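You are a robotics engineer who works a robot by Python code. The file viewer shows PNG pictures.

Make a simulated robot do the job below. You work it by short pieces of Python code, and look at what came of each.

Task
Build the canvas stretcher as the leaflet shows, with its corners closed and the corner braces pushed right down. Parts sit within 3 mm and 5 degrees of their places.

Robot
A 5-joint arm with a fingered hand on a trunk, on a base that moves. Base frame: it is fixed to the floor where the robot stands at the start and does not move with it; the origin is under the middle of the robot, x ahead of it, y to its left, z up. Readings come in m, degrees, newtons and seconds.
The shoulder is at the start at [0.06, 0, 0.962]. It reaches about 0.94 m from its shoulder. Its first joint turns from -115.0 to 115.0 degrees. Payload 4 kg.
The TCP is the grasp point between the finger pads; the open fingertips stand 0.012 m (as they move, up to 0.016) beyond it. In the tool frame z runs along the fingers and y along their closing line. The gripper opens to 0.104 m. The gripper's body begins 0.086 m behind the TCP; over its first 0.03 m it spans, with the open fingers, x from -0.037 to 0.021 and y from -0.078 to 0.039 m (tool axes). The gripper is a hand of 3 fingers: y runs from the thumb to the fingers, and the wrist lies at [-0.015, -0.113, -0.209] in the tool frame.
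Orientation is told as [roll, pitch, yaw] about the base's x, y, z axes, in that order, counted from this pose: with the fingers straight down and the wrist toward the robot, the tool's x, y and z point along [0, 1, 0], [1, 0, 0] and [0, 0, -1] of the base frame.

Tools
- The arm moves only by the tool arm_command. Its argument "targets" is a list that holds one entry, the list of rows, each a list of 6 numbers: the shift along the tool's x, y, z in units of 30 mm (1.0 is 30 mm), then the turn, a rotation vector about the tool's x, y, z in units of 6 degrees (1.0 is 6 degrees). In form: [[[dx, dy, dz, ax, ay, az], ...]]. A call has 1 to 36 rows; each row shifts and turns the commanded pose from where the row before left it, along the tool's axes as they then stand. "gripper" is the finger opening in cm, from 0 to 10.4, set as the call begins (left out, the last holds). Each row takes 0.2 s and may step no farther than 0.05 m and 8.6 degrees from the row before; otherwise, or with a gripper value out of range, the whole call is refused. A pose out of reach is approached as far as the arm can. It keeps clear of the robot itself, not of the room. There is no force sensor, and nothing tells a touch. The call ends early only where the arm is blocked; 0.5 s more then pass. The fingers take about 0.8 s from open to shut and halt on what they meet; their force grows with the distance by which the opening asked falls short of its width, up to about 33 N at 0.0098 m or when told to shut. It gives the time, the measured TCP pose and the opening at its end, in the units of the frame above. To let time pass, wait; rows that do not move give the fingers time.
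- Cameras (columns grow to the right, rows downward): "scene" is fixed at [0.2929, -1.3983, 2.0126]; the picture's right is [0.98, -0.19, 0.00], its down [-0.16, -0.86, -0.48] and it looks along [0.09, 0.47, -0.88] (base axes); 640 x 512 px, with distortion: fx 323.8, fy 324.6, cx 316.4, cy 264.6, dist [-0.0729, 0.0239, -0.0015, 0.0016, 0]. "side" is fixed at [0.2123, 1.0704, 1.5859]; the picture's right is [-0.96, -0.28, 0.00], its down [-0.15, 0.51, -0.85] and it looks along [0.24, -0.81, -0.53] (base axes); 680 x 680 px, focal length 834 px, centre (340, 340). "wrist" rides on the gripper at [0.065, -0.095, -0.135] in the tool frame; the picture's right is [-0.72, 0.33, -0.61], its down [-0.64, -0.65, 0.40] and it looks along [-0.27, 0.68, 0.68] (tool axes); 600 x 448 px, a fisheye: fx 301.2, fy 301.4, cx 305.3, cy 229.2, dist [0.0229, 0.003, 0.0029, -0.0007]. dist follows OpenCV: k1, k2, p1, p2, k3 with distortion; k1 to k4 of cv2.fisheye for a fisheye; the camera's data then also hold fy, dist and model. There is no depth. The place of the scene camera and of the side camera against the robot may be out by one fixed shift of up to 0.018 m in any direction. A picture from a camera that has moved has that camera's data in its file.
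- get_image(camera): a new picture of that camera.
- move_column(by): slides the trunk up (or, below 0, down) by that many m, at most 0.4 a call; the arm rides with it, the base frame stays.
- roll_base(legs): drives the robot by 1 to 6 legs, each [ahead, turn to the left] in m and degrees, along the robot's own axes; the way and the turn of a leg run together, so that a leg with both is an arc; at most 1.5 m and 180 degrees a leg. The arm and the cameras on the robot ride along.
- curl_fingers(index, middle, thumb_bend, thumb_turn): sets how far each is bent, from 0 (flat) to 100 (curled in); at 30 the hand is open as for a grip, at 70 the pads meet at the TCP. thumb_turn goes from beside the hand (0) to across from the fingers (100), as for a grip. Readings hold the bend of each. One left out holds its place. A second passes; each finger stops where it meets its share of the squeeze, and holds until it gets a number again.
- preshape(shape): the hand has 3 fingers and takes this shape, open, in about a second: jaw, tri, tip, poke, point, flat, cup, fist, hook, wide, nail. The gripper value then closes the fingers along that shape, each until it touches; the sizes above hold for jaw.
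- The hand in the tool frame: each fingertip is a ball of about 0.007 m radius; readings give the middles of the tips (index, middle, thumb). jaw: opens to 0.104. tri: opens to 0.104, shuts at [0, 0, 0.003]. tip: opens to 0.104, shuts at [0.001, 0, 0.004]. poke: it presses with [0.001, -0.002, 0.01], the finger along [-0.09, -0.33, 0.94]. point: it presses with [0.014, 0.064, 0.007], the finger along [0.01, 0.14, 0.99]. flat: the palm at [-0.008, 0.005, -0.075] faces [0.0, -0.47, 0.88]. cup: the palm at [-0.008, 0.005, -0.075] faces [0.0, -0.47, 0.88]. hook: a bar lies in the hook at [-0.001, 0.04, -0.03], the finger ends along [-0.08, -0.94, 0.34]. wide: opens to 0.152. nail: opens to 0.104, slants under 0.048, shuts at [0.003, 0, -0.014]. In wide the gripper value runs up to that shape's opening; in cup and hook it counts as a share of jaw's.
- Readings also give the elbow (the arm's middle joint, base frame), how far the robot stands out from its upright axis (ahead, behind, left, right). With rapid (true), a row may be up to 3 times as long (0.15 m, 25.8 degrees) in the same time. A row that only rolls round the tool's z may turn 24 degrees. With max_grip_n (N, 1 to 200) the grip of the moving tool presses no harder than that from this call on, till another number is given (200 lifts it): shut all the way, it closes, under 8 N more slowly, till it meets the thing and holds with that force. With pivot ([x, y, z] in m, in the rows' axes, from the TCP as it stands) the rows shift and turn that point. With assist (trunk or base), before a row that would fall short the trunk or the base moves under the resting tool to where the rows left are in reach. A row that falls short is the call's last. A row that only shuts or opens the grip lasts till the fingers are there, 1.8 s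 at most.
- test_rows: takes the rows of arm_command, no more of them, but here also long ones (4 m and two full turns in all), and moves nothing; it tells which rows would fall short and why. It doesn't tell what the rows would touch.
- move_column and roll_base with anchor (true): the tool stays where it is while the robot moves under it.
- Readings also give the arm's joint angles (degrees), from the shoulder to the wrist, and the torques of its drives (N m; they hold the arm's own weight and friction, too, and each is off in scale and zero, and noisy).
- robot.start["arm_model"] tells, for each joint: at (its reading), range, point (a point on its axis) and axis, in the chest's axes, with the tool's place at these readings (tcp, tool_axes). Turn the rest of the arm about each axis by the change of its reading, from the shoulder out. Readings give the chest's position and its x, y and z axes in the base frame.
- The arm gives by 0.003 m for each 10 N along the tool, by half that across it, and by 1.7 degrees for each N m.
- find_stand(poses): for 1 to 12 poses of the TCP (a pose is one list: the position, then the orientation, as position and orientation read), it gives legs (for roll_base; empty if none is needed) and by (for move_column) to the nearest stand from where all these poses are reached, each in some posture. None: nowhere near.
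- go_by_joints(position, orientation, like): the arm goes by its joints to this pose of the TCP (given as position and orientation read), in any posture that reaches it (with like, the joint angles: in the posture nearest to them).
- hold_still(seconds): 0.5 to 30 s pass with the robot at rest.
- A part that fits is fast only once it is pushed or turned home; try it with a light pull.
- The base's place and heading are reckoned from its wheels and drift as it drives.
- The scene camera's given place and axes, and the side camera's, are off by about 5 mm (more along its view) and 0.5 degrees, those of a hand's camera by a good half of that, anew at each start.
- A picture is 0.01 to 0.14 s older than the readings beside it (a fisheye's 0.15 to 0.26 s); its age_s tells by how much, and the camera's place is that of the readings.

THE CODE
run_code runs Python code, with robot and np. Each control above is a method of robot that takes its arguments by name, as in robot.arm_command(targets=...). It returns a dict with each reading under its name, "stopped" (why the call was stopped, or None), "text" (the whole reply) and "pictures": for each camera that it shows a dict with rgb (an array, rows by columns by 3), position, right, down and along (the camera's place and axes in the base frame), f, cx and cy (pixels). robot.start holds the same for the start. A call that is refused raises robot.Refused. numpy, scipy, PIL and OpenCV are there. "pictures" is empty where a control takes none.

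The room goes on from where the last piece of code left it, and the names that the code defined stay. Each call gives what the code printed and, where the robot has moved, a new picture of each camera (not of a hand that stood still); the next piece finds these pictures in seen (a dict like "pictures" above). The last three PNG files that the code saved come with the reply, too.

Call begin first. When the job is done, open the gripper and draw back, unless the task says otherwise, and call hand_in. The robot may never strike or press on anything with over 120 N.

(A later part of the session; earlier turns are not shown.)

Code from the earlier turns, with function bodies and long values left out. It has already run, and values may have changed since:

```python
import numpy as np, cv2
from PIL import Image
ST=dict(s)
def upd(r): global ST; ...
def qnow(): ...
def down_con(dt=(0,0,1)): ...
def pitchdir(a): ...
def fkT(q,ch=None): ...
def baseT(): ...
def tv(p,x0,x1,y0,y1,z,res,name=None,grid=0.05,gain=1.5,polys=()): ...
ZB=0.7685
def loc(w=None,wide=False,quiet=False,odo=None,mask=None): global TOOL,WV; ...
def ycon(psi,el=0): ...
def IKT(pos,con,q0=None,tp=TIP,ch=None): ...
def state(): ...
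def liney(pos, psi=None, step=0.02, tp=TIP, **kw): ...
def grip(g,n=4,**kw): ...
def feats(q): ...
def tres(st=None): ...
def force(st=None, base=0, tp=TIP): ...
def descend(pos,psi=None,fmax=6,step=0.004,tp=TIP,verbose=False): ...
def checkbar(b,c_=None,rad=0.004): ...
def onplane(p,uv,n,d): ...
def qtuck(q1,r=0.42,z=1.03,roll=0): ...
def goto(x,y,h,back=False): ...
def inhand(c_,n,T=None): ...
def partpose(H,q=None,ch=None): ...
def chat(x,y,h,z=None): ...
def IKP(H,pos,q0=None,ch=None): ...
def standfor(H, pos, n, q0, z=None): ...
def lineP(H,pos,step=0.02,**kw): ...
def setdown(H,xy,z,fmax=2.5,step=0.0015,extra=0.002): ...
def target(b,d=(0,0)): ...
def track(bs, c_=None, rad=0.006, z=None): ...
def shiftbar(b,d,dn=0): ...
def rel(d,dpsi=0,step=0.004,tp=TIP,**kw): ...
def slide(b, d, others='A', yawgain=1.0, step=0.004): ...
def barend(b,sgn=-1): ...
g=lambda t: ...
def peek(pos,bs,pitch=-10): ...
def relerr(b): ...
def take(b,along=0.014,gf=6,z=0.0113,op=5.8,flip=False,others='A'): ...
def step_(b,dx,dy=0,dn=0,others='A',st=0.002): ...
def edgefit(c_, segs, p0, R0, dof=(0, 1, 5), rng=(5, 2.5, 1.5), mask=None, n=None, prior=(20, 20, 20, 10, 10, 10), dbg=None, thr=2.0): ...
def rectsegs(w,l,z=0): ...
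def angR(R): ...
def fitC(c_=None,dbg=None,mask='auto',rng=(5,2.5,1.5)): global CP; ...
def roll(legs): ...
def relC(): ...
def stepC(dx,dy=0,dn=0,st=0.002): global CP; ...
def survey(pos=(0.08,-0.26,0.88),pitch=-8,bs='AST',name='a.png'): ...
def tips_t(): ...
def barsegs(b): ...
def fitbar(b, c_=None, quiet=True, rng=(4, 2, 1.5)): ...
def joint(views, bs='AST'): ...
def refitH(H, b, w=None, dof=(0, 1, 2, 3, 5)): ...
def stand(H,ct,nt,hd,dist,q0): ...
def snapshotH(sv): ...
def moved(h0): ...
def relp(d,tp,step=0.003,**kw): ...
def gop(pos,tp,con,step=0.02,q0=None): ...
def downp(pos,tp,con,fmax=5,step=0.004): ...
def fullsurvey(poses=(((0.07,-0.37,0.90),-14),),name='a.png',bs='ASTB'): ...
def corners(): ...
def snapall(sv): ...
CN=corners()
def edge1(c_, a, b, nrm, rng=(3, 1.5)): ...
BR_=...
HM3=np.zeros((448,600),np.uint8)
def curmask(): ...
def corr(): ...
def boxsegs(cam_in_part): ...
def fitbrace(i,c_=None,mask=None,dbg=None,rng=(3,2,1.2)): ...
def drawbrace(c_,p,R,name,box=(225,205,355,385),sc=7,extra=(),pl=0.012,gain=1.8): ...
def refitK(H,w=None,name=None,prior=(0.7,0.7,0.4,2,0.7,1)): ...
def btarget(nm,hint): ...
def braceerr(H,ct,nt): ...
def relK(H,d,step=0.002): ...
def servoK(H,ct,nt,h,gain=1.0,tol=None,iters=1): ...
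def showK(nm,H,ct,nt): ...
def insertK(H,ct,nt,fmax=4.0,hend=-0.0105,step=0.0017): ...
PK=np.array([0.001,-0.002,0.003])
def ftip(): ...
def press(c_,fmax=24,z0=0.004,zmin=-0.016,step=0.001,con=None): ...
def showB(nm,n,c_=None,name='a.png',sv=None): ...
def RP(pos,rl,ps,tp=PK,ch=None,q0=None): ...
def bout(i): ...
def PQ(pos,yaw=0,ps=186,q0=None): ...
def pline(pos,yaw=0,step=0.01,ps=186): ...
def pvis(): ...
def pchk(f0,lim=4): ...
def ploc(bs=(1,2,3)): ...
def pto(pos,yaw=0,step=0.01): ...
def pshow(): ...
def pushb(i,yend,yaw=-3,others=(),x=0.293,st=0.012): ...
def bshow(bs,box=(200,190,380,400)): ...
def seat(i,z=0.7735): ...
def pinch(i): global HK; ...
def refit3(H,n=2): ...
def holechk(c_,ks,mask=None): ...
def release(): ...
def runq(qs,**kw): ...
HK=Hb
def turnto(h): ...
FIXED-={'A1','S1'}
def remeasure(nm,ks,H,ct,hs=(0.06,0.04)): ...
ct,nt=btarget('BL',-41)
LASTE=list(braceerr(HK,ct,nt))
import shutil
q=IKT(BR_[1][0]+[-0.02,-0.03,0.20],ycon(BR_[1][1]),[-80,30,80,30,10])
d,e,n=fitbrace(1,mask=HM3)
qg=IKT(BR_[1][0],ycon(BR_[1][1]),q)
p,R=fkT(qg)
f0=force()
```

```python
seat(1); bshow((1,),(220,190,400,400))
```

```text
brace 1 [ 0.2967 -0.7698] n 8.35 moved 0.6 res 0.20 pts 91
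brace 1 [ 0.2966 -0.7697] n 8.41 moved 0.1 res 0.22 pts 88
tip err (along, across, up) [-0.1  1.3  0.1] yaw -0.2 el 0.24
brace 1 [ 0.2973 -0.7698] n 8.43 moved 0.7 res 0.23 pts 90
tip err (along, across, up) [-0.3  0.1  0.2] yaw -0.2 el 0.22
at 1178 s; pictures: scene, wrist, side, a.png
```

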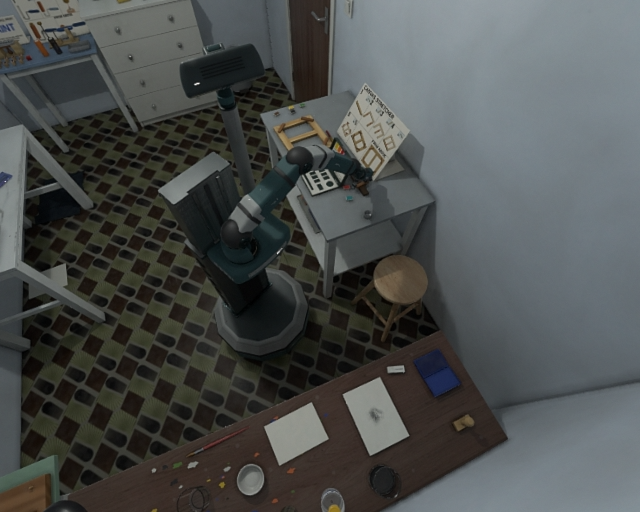

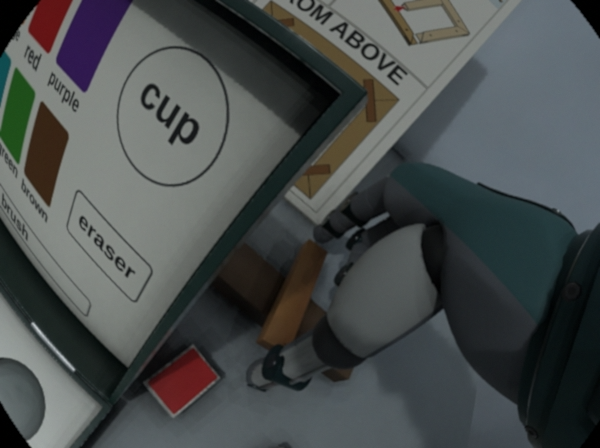

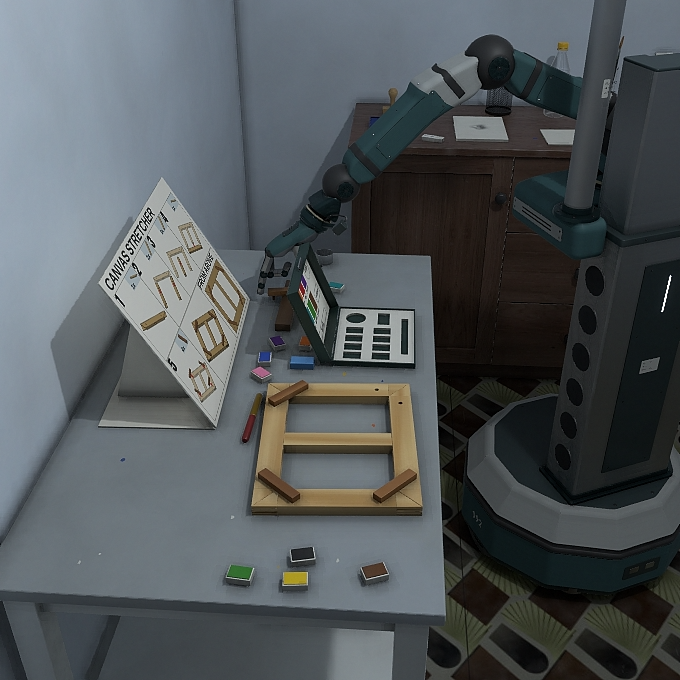

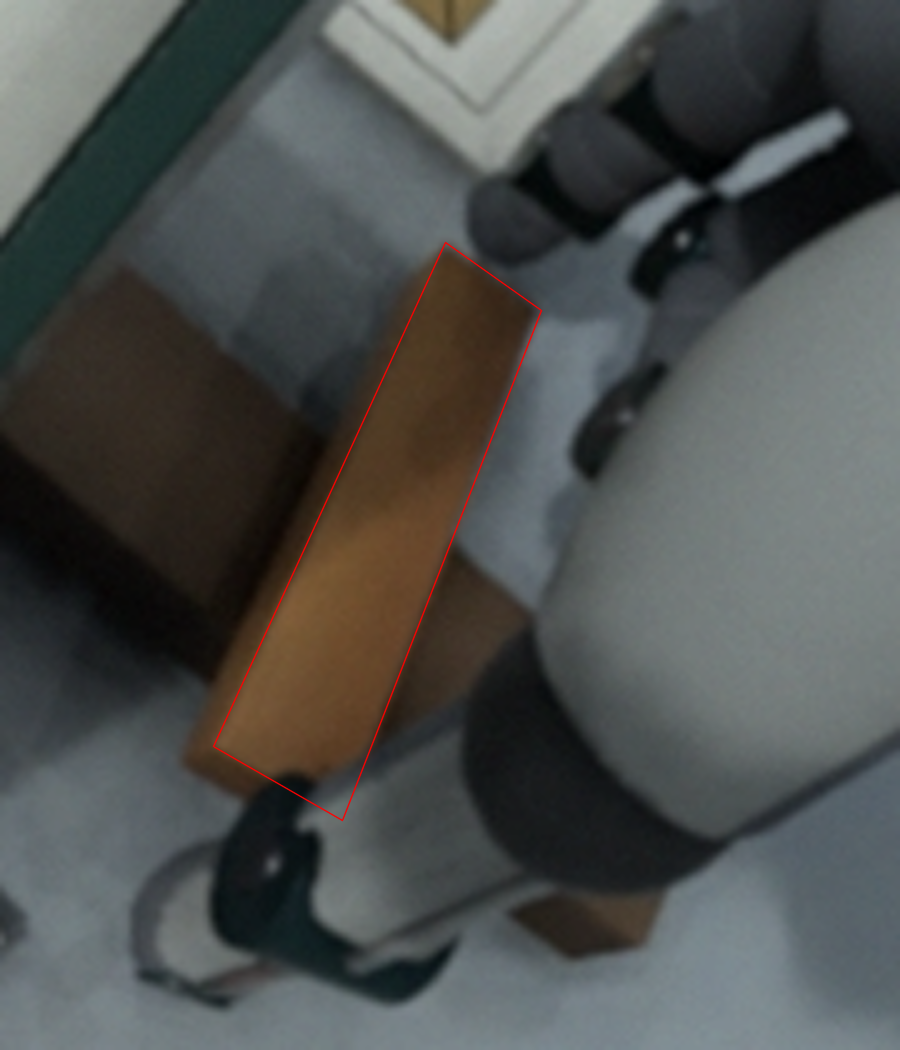

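```python
HK2=HK
pinch(1)
Ha=refit3(HK)
lineP(HK,[0.28,-0.87,0.83],0.01); Hb=refit3(HK)
for H in (HK,Ha,Hb): print(H[0].round(4),'axis in tool',H[1][:,0].round(4))
p,R=TOOL; a=drawbrace(WV,p+R@HK[0],R@HK[1],None,box=(215,215,345,385),sc=6,gain=1.8); b=drawbrace(WV,p+R@Hb[0],R@Hb[1],None,box=(215,215,345,385),sc=6,gain=1.8); Image.fromarray(np.hstack([a,b])).save('a.png')
```

```text
t 1179.9 tip [ 0.2969 -0.7697  0.7743] yaw 8.16 tilt 7.38 el 0.15 q [-82.7  56.6  76.    9.6  12.1] w 0.073 tq [ -1.19 -30.22  -6.58  -0.76  -0.08]
[[0.0007, 0.0433, 0.0045], [-0.0093, -0.0042, -0.0568], [0.0004, -0.0424, 0.0033]]
brace 1 [ 0.2974 -0.7699] n 8.45 moved 0.2 res 0.23 pts 100
[0.0001 0.0005 0.0003] [ 7.41 -0.21  8.18]
F [-0.3  0.6 -0.3]
refit [-0.96  0.06  0.  ] 0.01 res 0.26 n 113
refit [-1.14  0.11 -0.  ] 0.01 res 0.27 n 112
refit [-0.4   0.11 -0.  ] 0.02 res 0.29 n 93
refit [-0.24  0.11  0.  ] -0.01 res 0.33 n 88
[0.0001 0.0005 0.0003] axis in tool [0.0042 1.     0.0043]
[ 0.0002 -0.0006  0.0003] axis in tool [0.0043 1.     0.0043]
[0.0002 0.0001 0.0003] axis in tool [0.0043 1.     0.0043]
at 1188 s; pictures: scene, wrist, side, a.png
```

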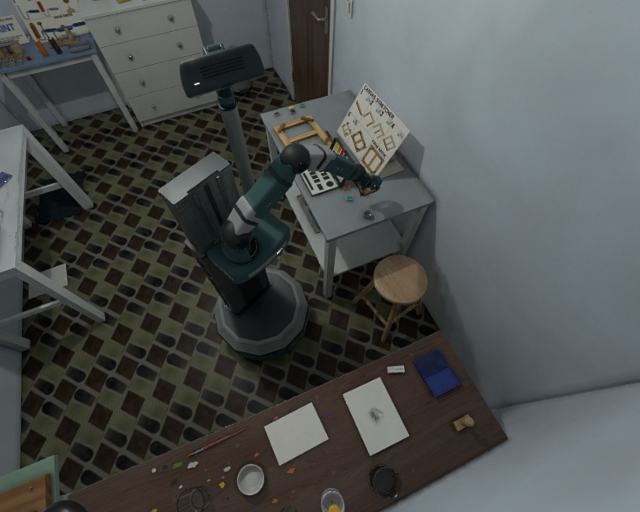

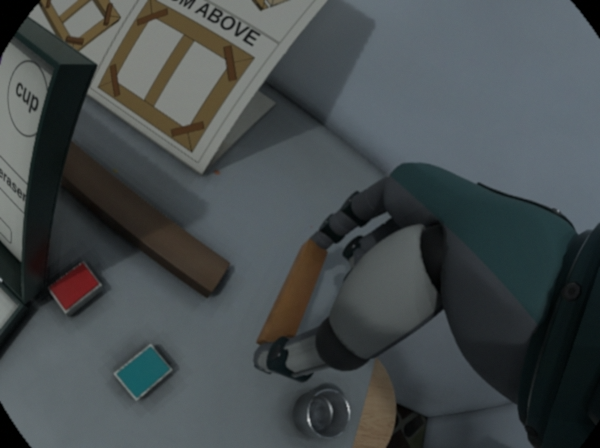

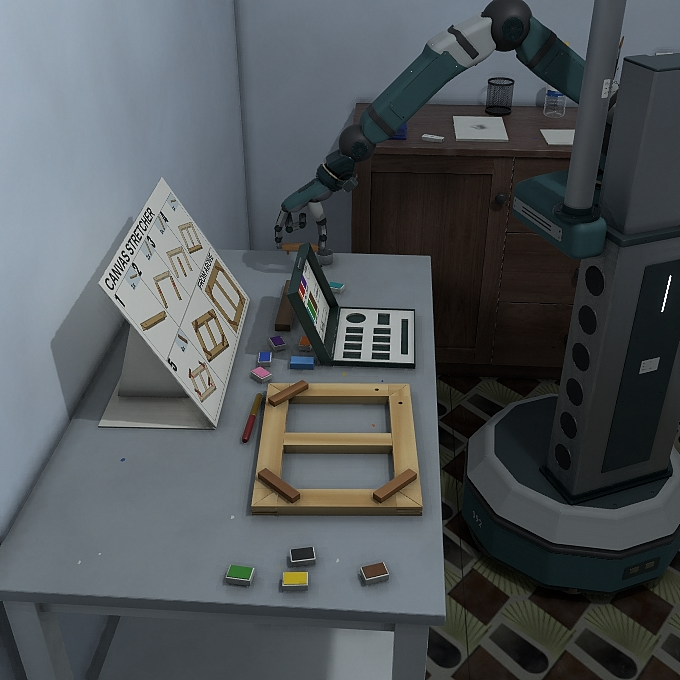

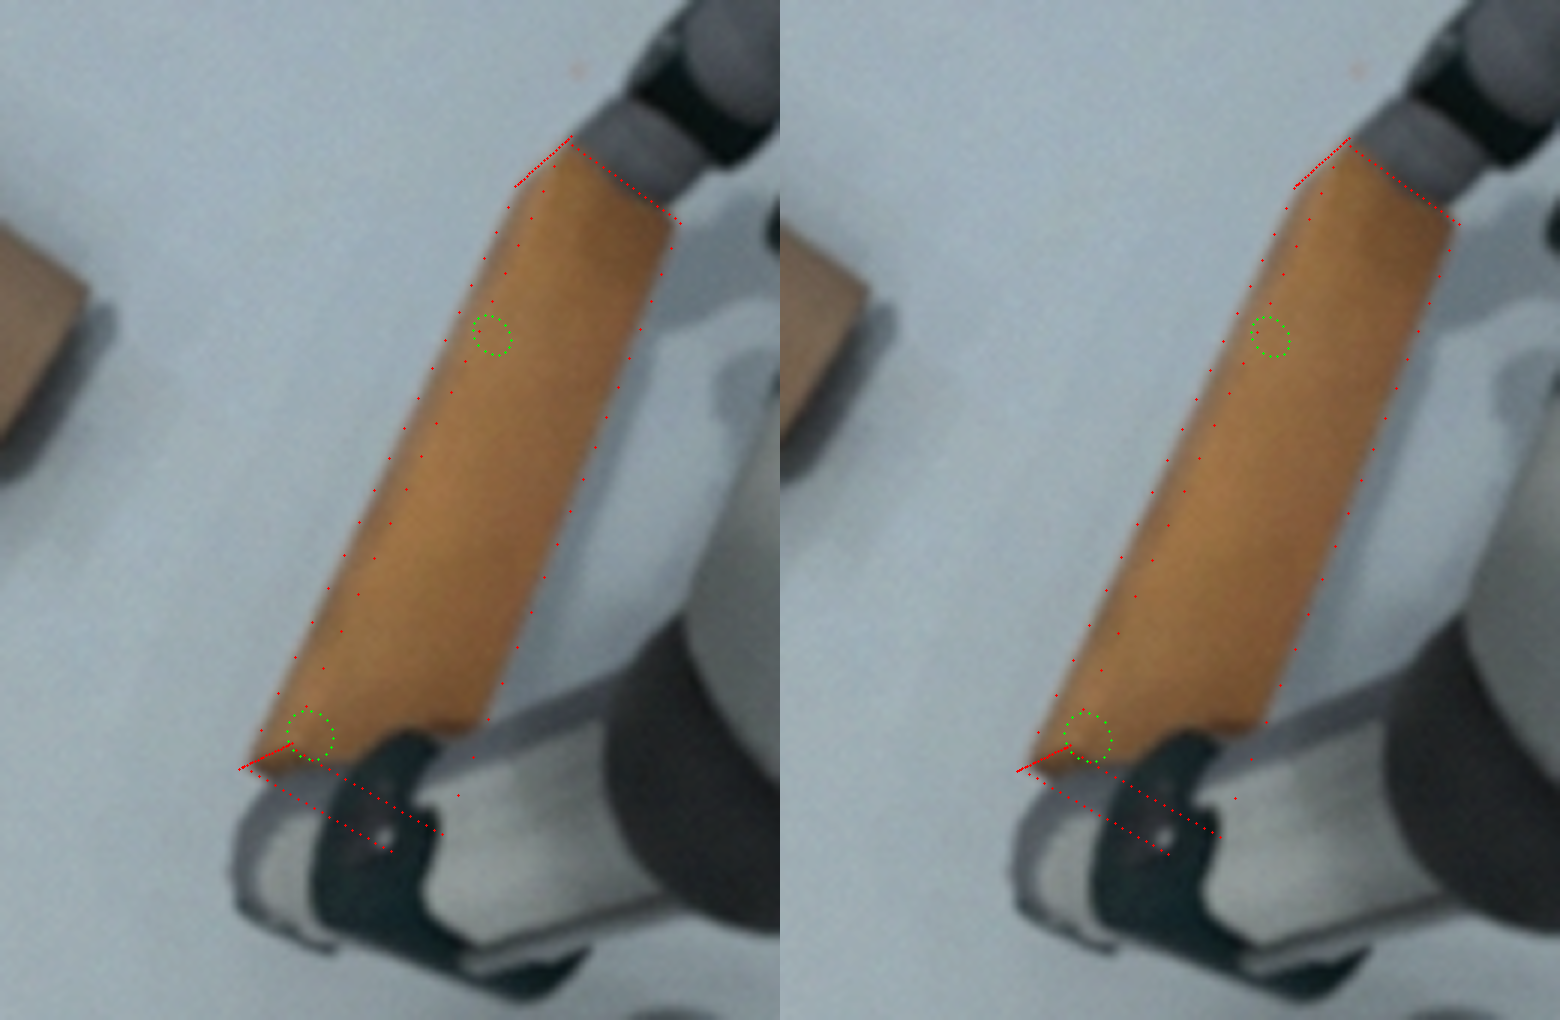

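```python
HK=Hb
lineP(HK,[0.22,-0.90,0.99],0.025); lineP(HK,[0.09,-1.0,0.99],0.03); state()
turnto(-90.0)
ct,nt=btarget('FR',-41)
d,q,e=standfor(HK,ct,nt,[-58,40,110,0,12]); print(d,q,e,baseT())
qq=qnow(); qq[0]=-62; runq([qq]); state()
roll([(-0.6,0)]); loc(wide=True); print(baseT())
d,q,e=standfor(HK,ct,nt,q); b=baseT(); print(d,q,e,b[:2]+d*np.array([np.cos(np.radians(b[2])),np.sin(np.radians(b[2]))]))
roll([(d/0.99,0)])
lineP(HK,ct+[-0.01,0.007,0.12],0.025); loc(wide=True); d,q,e=standfor(HK,ct,nt,q); print(d,q,e,baseT()); LASTE=list(braceerr(HK,ct,nt))
FIXED-={'B2','T1'}
print('old spacing',np.linalg.norm(CN['FR'][0]-CN['FR'][1]))
remeasure('FR',['B2','T1'],HK,ct,hs=(0.07,0.045))
ct,nt=btarget('FR',-41); print(ct,nt); LASTE=list(braceerr(HK,ct,nt))
tv(WV,0.02,0.15,-0.49,-0.36,ZB,0.00013,'b.png',grid=0)
```

```text
t 1191.0 tip [ 0.0869 -0.9973  0.9863] yaw -11.45 tilt 7.59 el 0.01 q [-63.4  -0.6 127.8  15.1  12.5] w 0.0733 tq [ -0.65 -13.51  -7.13  -0.82  -0.04]
base [ -0.3977  -0.9545 -90.2343] None
-0.853313554153064 [-58.5329  37.6456 116.3067 -11.7995  12.1371] 2.0816681711721685e-15 [ -0.3977  -0.9545 -90.2343]
t 1194.0 tip [ 0.0165 -1.2112  0.9867] yaw -38.10 tilt 7.46 el -0.05 q [-61.9  -0.6 127.7  15.3  12.3] w 0.0732 tq [ -0.72 -13.31  -7.16  -0.85  -0.05]
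base [ -0.3881  -0.3515 -90.9343] None
loc n 7 res {'red': 1.9} corr [ 0.   -0.   -0.14  0.    0.01  0.    0.92 -6.24  0.1 ] tool [ 0.02   -0.6169  0.9894] [  7.48   0.11 -38.73]
[ -0.3872  -0.3578 -90.7375]
-0.25061371821632666 [-59.036   36.5264 118.6518 -13.0256  12.137 ] 2.0539125955565396e-14 [-0.384  -0.1072]
base [ -0.3884  -0.0782 -90.6375] None
loc n 5 res {} corr [ 0.    0.    0.21  0.    0.01 -0.    0.96  1.7  -0.16] tool [ 0.0727 -0.4218  0.8982] [  7.46  -0.23 -43.23]
0.028092302319064948 [-59.0997  36.9447 117.7354 -12.5274  12.137 ] 9.356129759829912e-10 [ -0.3873  -0.0768 -90.8012]
pegs: along -11.65 across -0.38 height 107.5 mm; yaw -1.86; tilt 0.01 0.05
old spacing 0.05370113508905382
loc n 3 res {} corr [ 0.51  0.03 -0.29  0.01  0.    0.02  0.51  0.03  0.01] tool [ 0.0816 -0.4262  0.8489] [  7.51  -0.22 -43.2 ]
{'B2': [-0.1, 0.0], 'T1': [-0.1, 0.6]}
{'B2': [-0.0, 0.1], 'T1': [-0.1, 0.6]}
loc n 3 res {} corr [ 0.19  0.03  0.31 -0.01 -0.01  0.01  0.19  0.03  0.01] tool [ 0.0835 -0.4292  0.8233] [  7.41  -0.24 -43.22]
{'T1': [-0.1, 0.5]}
{'T1': [-0.1, 0.5]}
spacing 53.41
[ 0.0819 -0.4288  0.7785] -40.74487378540869
pegs: along 1.60 across 0.97 height 32.7 mm; yaw -2.20; tilt 0.02 -0.00
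at 1207 s; pictures: scene, wrist, side, b.png
```

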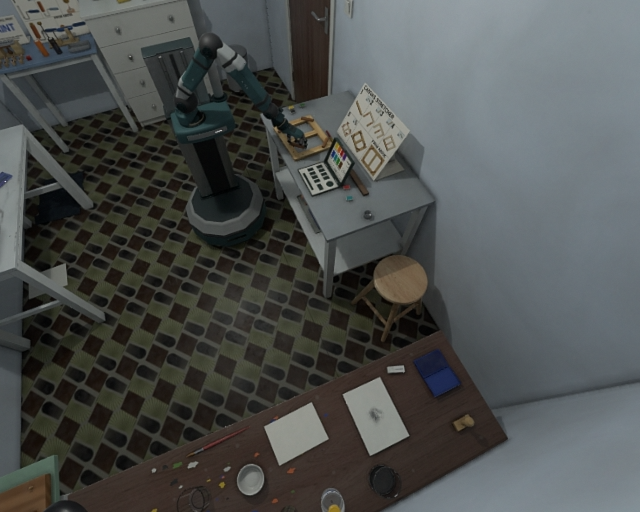

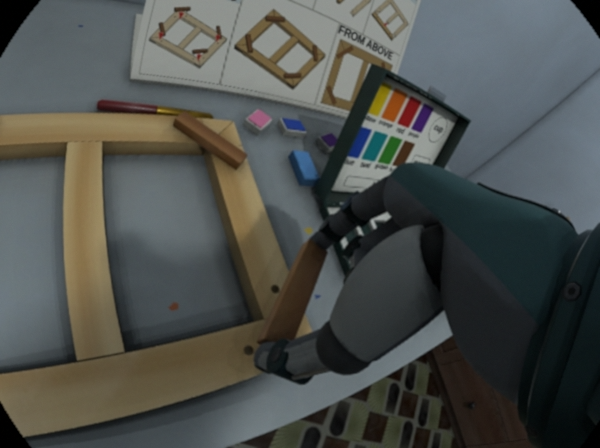

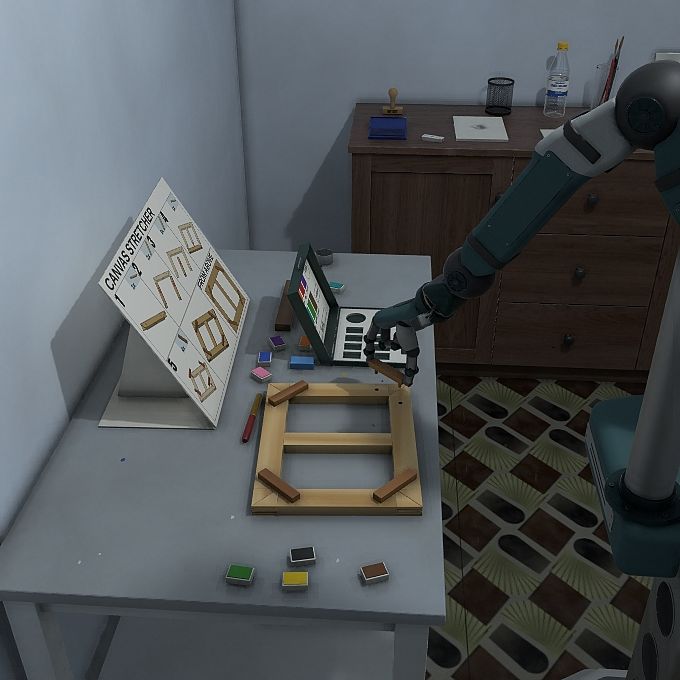

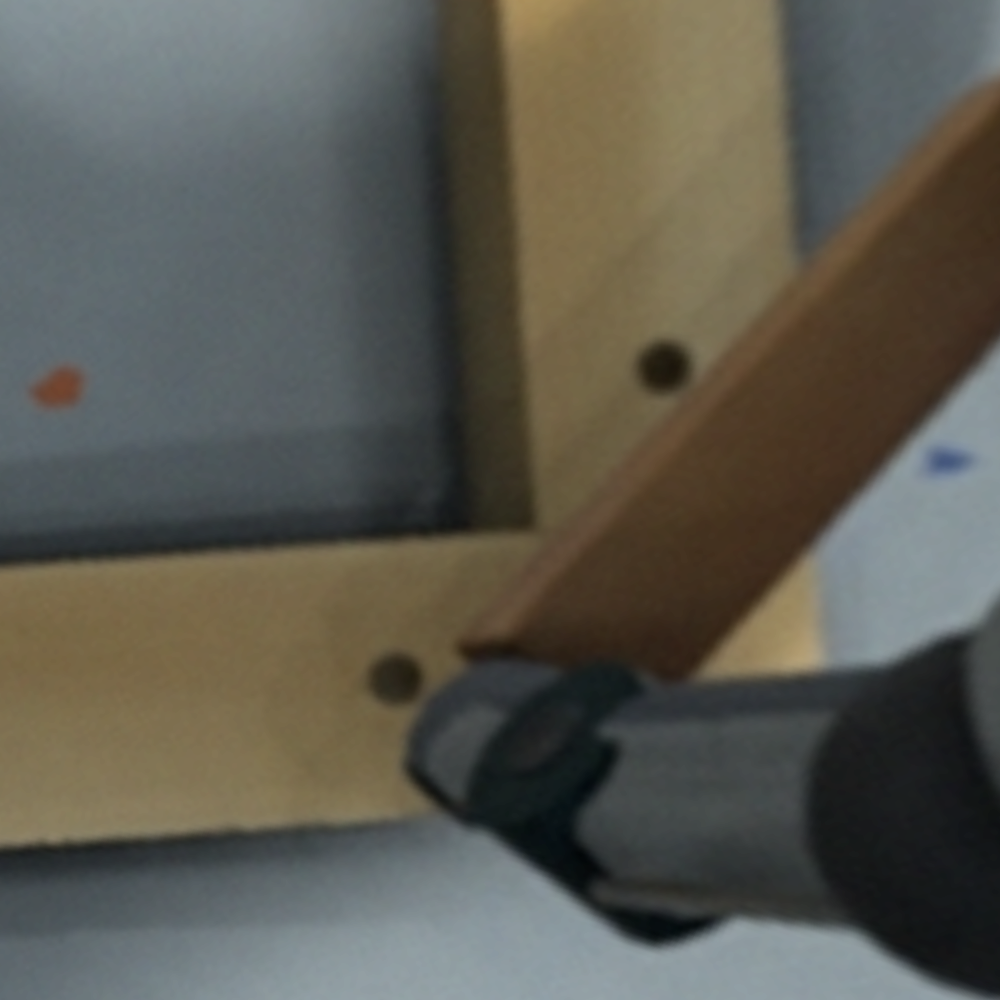

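```python
FIXED|={'B2','T1'}
lineP(HK,ct+[0,0.015,0.08])
for k in range(3):
    d,q,e=standfor(HK,ct,nt,q); print(d)
    if abs(d)<0.006: break
    roll([(d,0)]); loc(wide=True)
lineP(HK,ct+[0,0,0.06]); loc(); holechk(WV,['B2','T1'],HM3); LASTE=list(braceerr(HK,ct,nt))
FIXED-={'B2','T1'}
loc(); holechk(WV,['B2','T1'],HM3); LASTE=list(braceerr(HK,ct,nt))
servoK(HK,ct,nt,0.018,iters=2,tol=0.0005); servoK(HK,ct,nt,0.011,gain=0.8,iters=2,tol=0.0005); showK('FR',HK,ct,nt)
```

```text
0.031643510423269475
base [ -0.3872  -0.1149 -90.4012] None
loc n 5 res {} corr [ 0.   -0.   -0.08 -0.01 -0.    0.    0.23 -1.12  0.05] tool [ 0.0844 -0.4454  0.8594] [  7.44  -0.19 -41.82]
-0.006833184813376405
base [ -0.3888  -0.1121 -90.4514] None
loc n 5 res {} corr [ 0.    0.   -0.02 -0.01  0.01 -0.    0.9   1.94 -0.13] tool [ 0.0843 -0.4389  0.8595] [  7.45  -0.14 -41.94]
-0.0020523522636099224
loc n 5 res {} corr [-0.23 -0.13  0.34 -0.02 -0.02  0.07 -0.23 -0.13  0.  ] tool [ 0.0817 -0.4292  0.8398] [  7.55  -0.18 -41.3 ]
{'B2': [0.1, -0.1], 'T1': [0.0, 0.1]}
pegs: along 0.21 across -0.15 height 49.1 mm; yaw -0.28; tilt -0.03 0.14
loc n 3 res {} corr [-0.11 -0.17  0.21 -0.03 -0.02  0.09 -0.11 -0.17  0.01] tool [ 0.0819 -0.4293  0.8397] [  7.55  -0.19 -41.28]
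{'B2': [0.3, -0.1], 'T1': [0.1, 0.2]}
pegs: along 0.46 across -0.05 height 48.9 mm; yaw -0.26; tilt -0.03 0.14
pegs: along 1.48 across -0.30 height 18.1 mm; yaw -0.34; tilt -0.01 0.08
pegs: along -0.47 across 0.13 height 17.6 mm; yaw -0.32; tilt -0.03 0.13
pegs: along 0.99 across 0.54 height 11.5 mm; yaw -0.28; tilt -0.03 0.14
pegs: along -0.76 across -0.03 height 11.4 mm; yaw -0.34; tilt -0.04 0.11
pegs: along -0.76 across -0.03 height 11.4 mm; yaw -0.34; tilt -0.04 0.11
at 1219 s; pictures: scene, wrist, side, a.png
```

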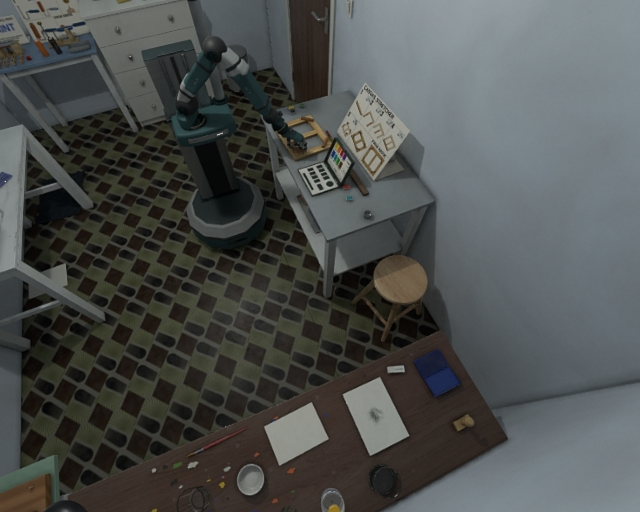

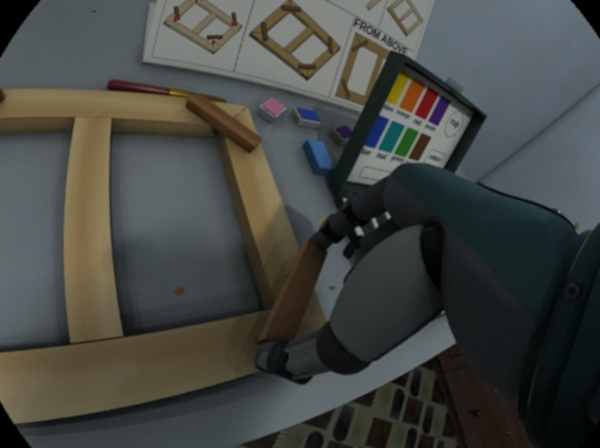

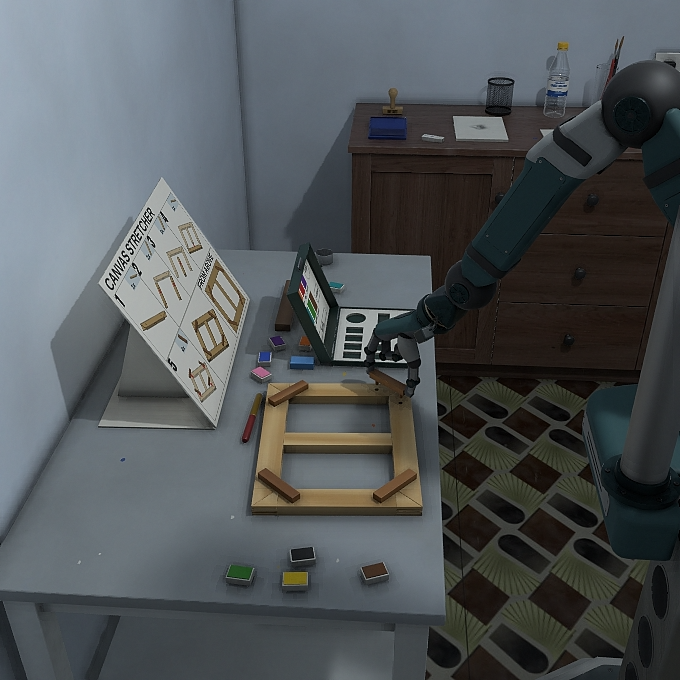

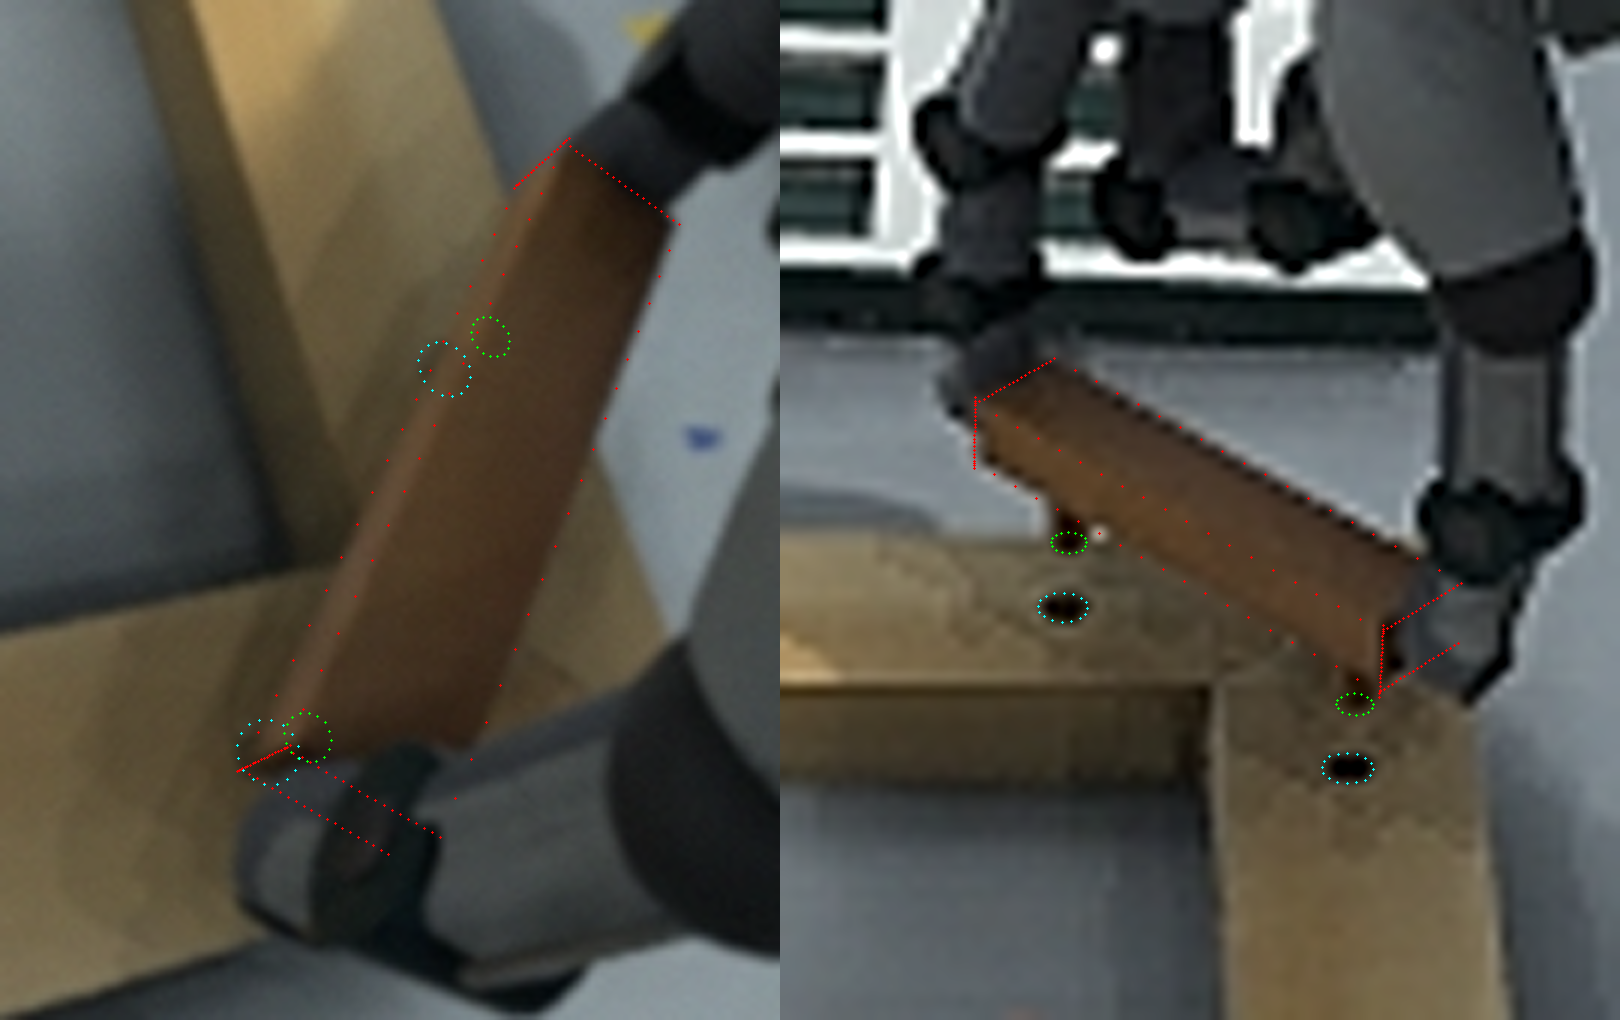

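```python
servoK(HK,ct,nt,0.003,gain=0.8,iters=4,tol=0.0005); showK('FR',HK,ct,nt)
shutil.copy('a.png','b.png')
if np.hypot(*LASTE[0][:2])<0.0009:
    print(insertK(HK,ct,nt,hend=-0.0090)); showK('FR',HK,ct,nt)
```

```text
pegs: along -0.14 across -0.14 height 2.0 mm; yaw -0.33; tilt -0.04 0.14
pegs: along -0.14 across -0.14 height 2.0 mm; yaw -0.33; tilt -0.04 0.14
pegs: along 0.09 across -0.09 height 0.1 mm; yaw -0.33; tilt -0.03 0.13
   F [-1.1  0.7  1.3]
pegs: along -0.73 across -0.31 height -1.1 mm; yaw -0.34; tilt -0.01 0.09
   F [-0.7  0.9  1.4]
pegs: along 0.34 across -0.01 height -2.5 mm; yaw -0.35; tilt -0.07 0.11
   F [-0.7 -0.1  0.5]
pegs: along -0.34 across -0.28 height -4.8 mm; yaw -0.33; tilt -0.05 0.07
   F [-0.4  0.7  1.3]
pegs: along -0.09 across -0.20 height -7.5 mm; yaw -0.35; tilt -0.04 0.10
   F [-0.6  0.5  1.1]
pegs: along 0.02 across -0.15 height -8.5 mm; yaw -0.35; tilt -0.05 0.11
   F [-1.2  0.8  1.7]
pegs: along 0.23 across -0.14 height -9.9 mm; yaw -0.34; tilt -0.04 0.15
   F [-0.9  0.4  1.3]
True
pegs: along 0.23 across -0.14 height -9.9 mm; yaw -0.34; tilt -0.04 0.15
at 1229 s; pictures: scene, wrist, side, b.png, a.png
```

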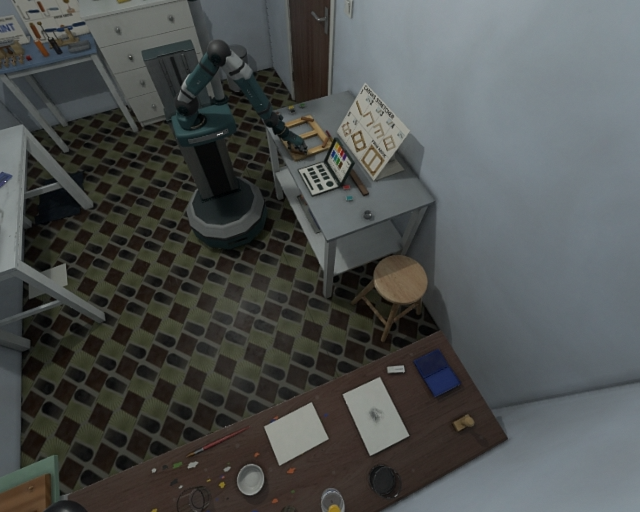

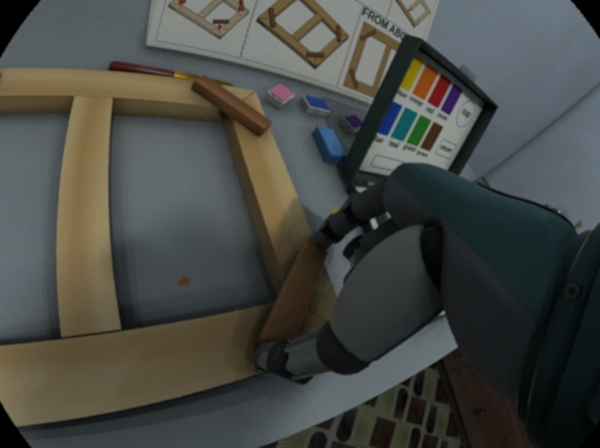

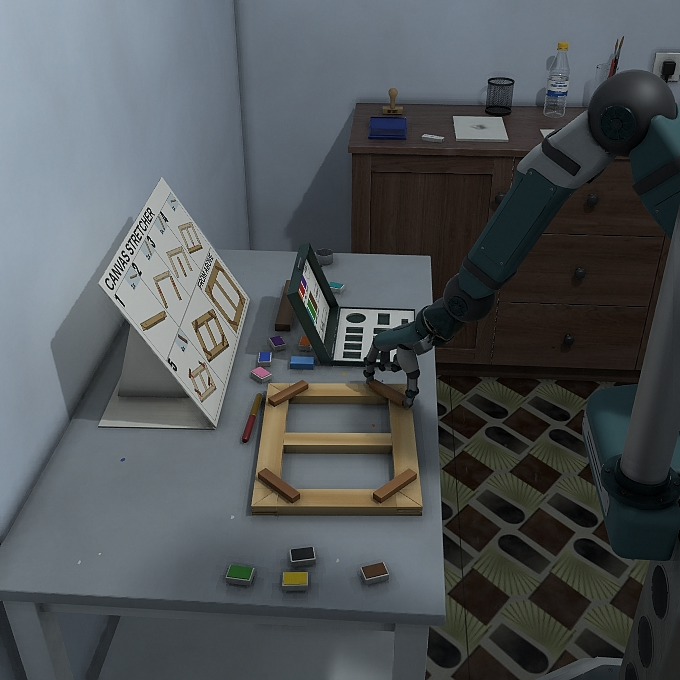

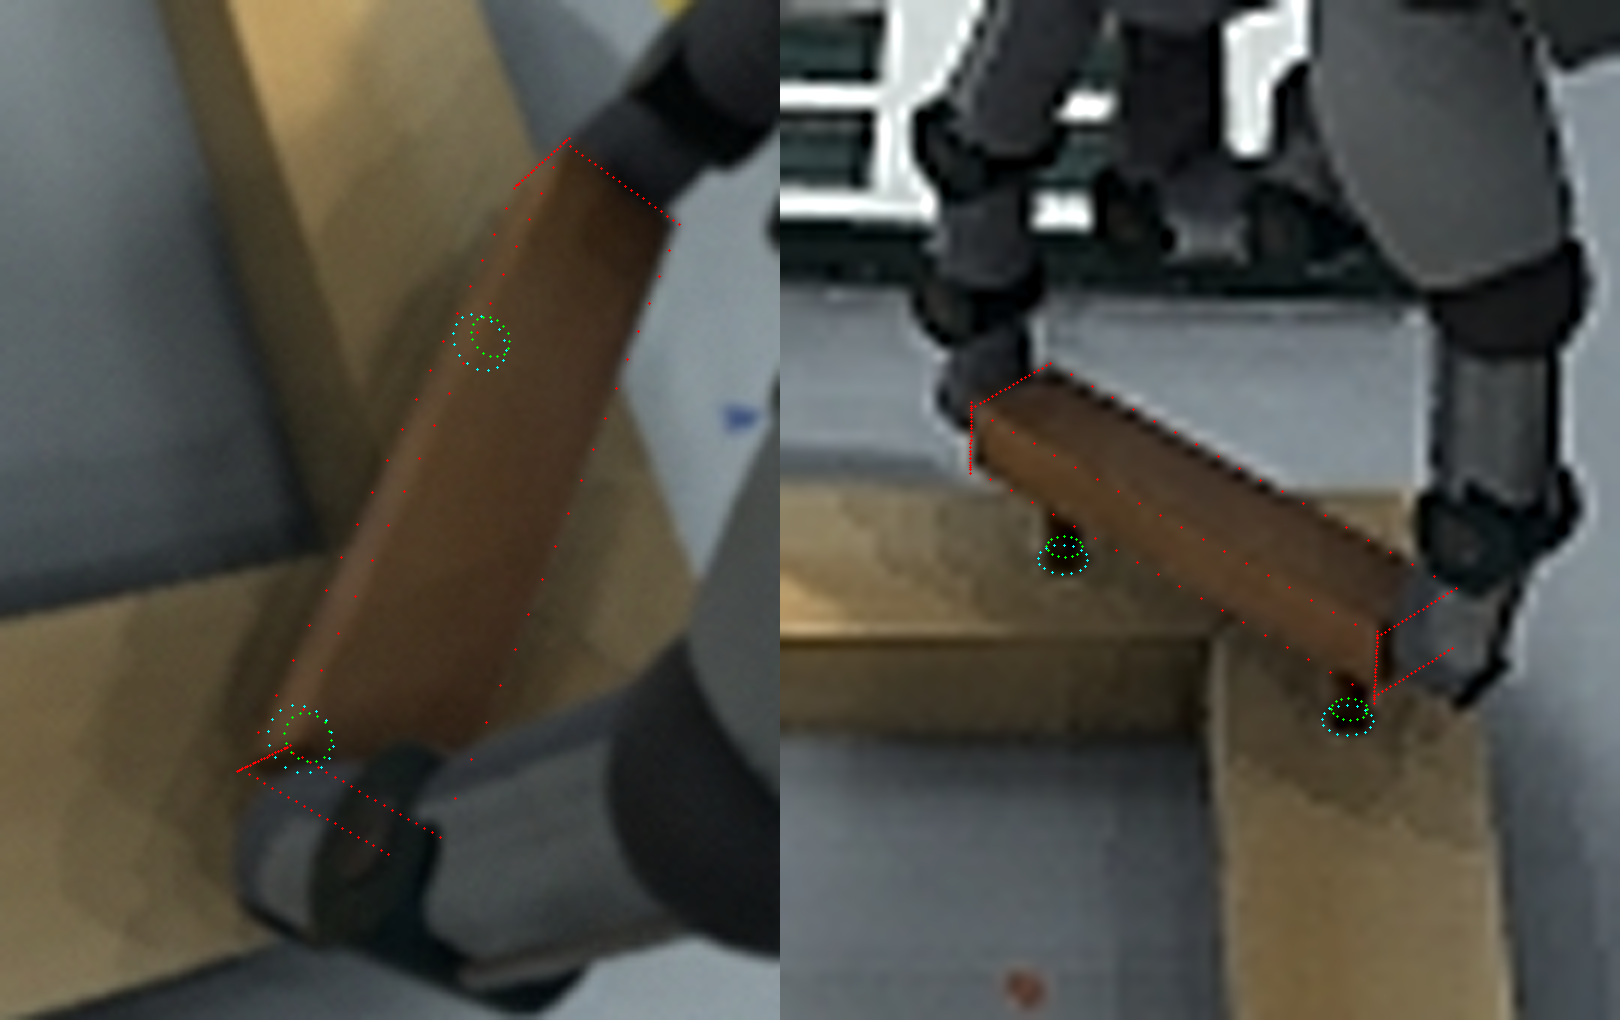

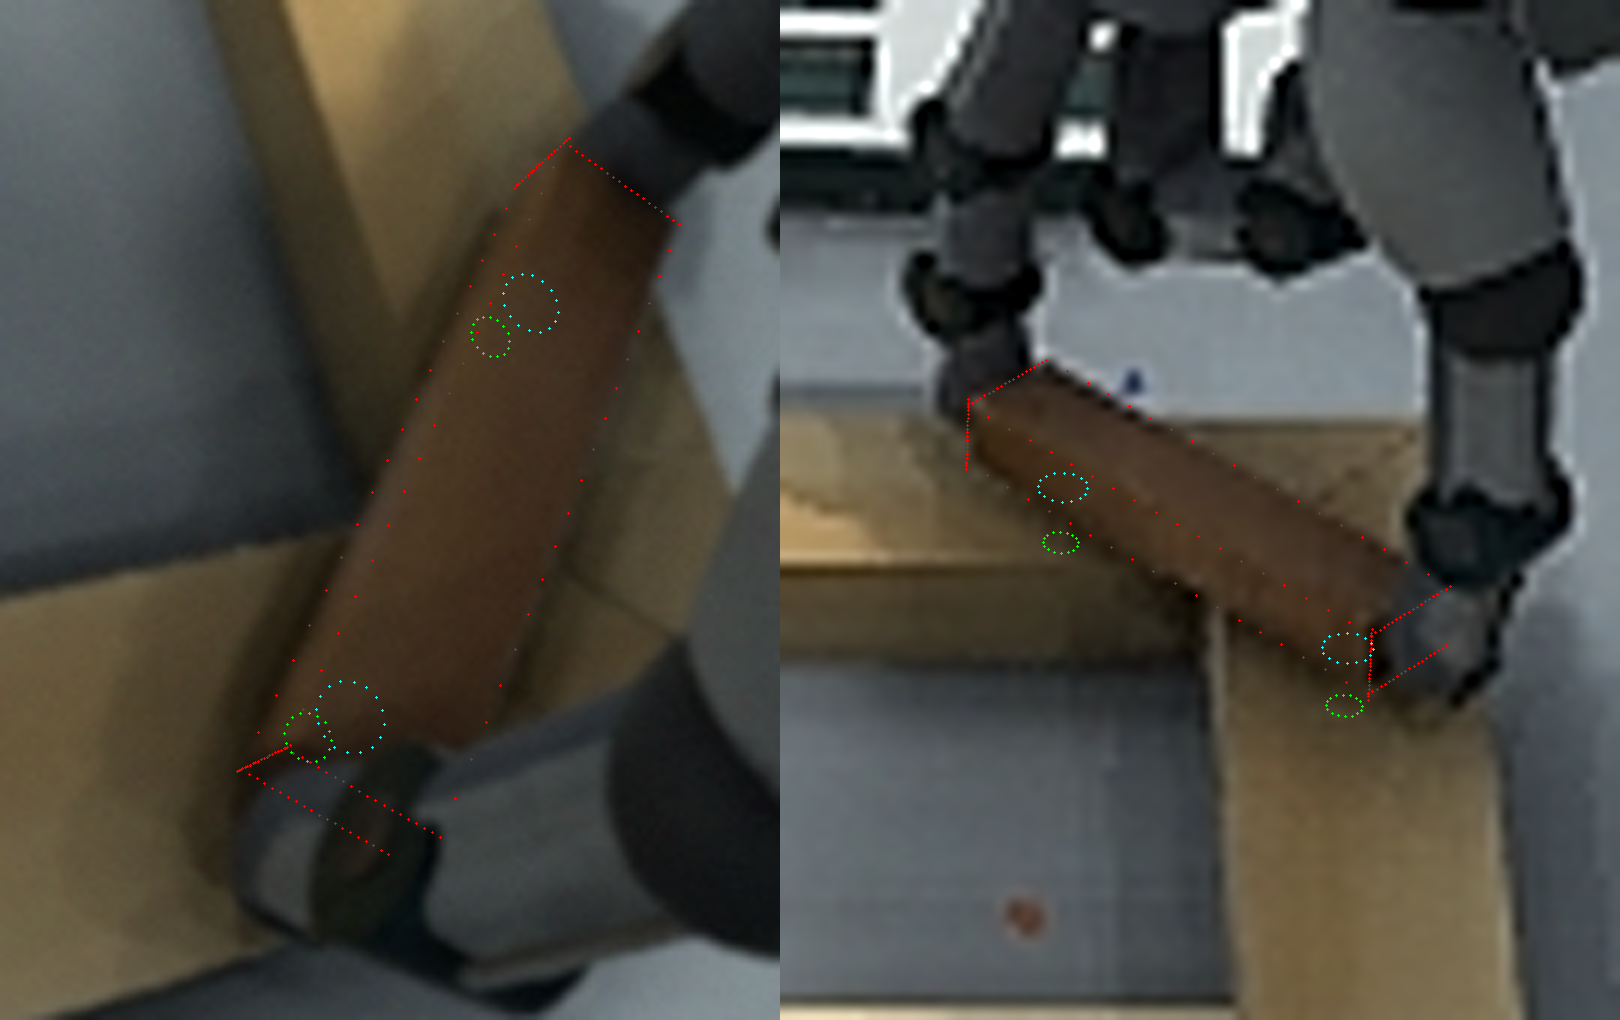

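```python
release(); showB('FR',-41); BR_[1]=(ct.copy(),nt); fitbrace(1,mask=HM3)
lineP(HK,ct+[0,0.02,0.09])
grip(9.0,1,max_grip_n=200); upd(robot.preshape(shape='poke')); upd(robot.hold_still(seconds=1.0)); print(ST['bend'],ST['fingertips'])
for nm,h in(('FR',-41),('FL',48),('BL',-41),('BR',48)):
    c_,n=btarget(nm,h)
    for a in (19,5,-10):
        try: print(nm,a,IKT(c_+[0,0,0.007],down_con(pitchdir(a)),None,PK).round(0))
        except Exception as e: print(nm,a,'no')
```

```text
[-0.2  0.6  0.9]
t 1231.2 tip [ 0.0819 -0.4286  0.7779] yaw -41.38 tilt 7.55 el 0.13 q [-59.2  36.4 118.3 -12.5  12.4] w 0.0873 tq [ -1.1  -23.39  -5.52  -0.83  -0.04]
[-0.3  0.2  0.4]
loc n 3 res {} corr [ 0.06 -0.05  0.15 -0.01  0.01  0.03  0.06 -0.05  0.  ] tool [ 0.0823 -0.4286  0.8231] [  7.44  -0.32 -41.03]
brace 1 [ 0.0824 -0.4295] n -40.46 moved 0.8 res 0.25 pts 76
[71.0, 93.0, 100.0, 100.0] [[0.0018, 0.0017, 0.0024], [-0.0089, -0.0031, -0.0467], [0.0058, -0.003, -0.0409]]
FR 19 [-60.  38. 128. -42.   0.]
FR 5 [-60.  35. 120. -18.   0.]
FR -10 [-60.  37. 109.   7.   0.]
FL 19 [-84.  34. 142. -52.  -0.]
FL 5 [-84.  29. 136. -27.  -0.]
FL -10 [-84.  29. 126.  -2.  -0.]
BL 19 [-87.  44. 111. -31.  -0.]
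BL 5 [-87.  44. 102.  -8.  -0.]
BL -10 [-87.  47.  89.  17.  -0.]
BR 19 [-68.  50.  97. -23.   0.]
BR 5 [-68.  51.  87.   0.   0.]
BR -10 [-68.  56.  70.  26.   0.]
at 1238 s; pictures: scene, wrist, side, a.png
```

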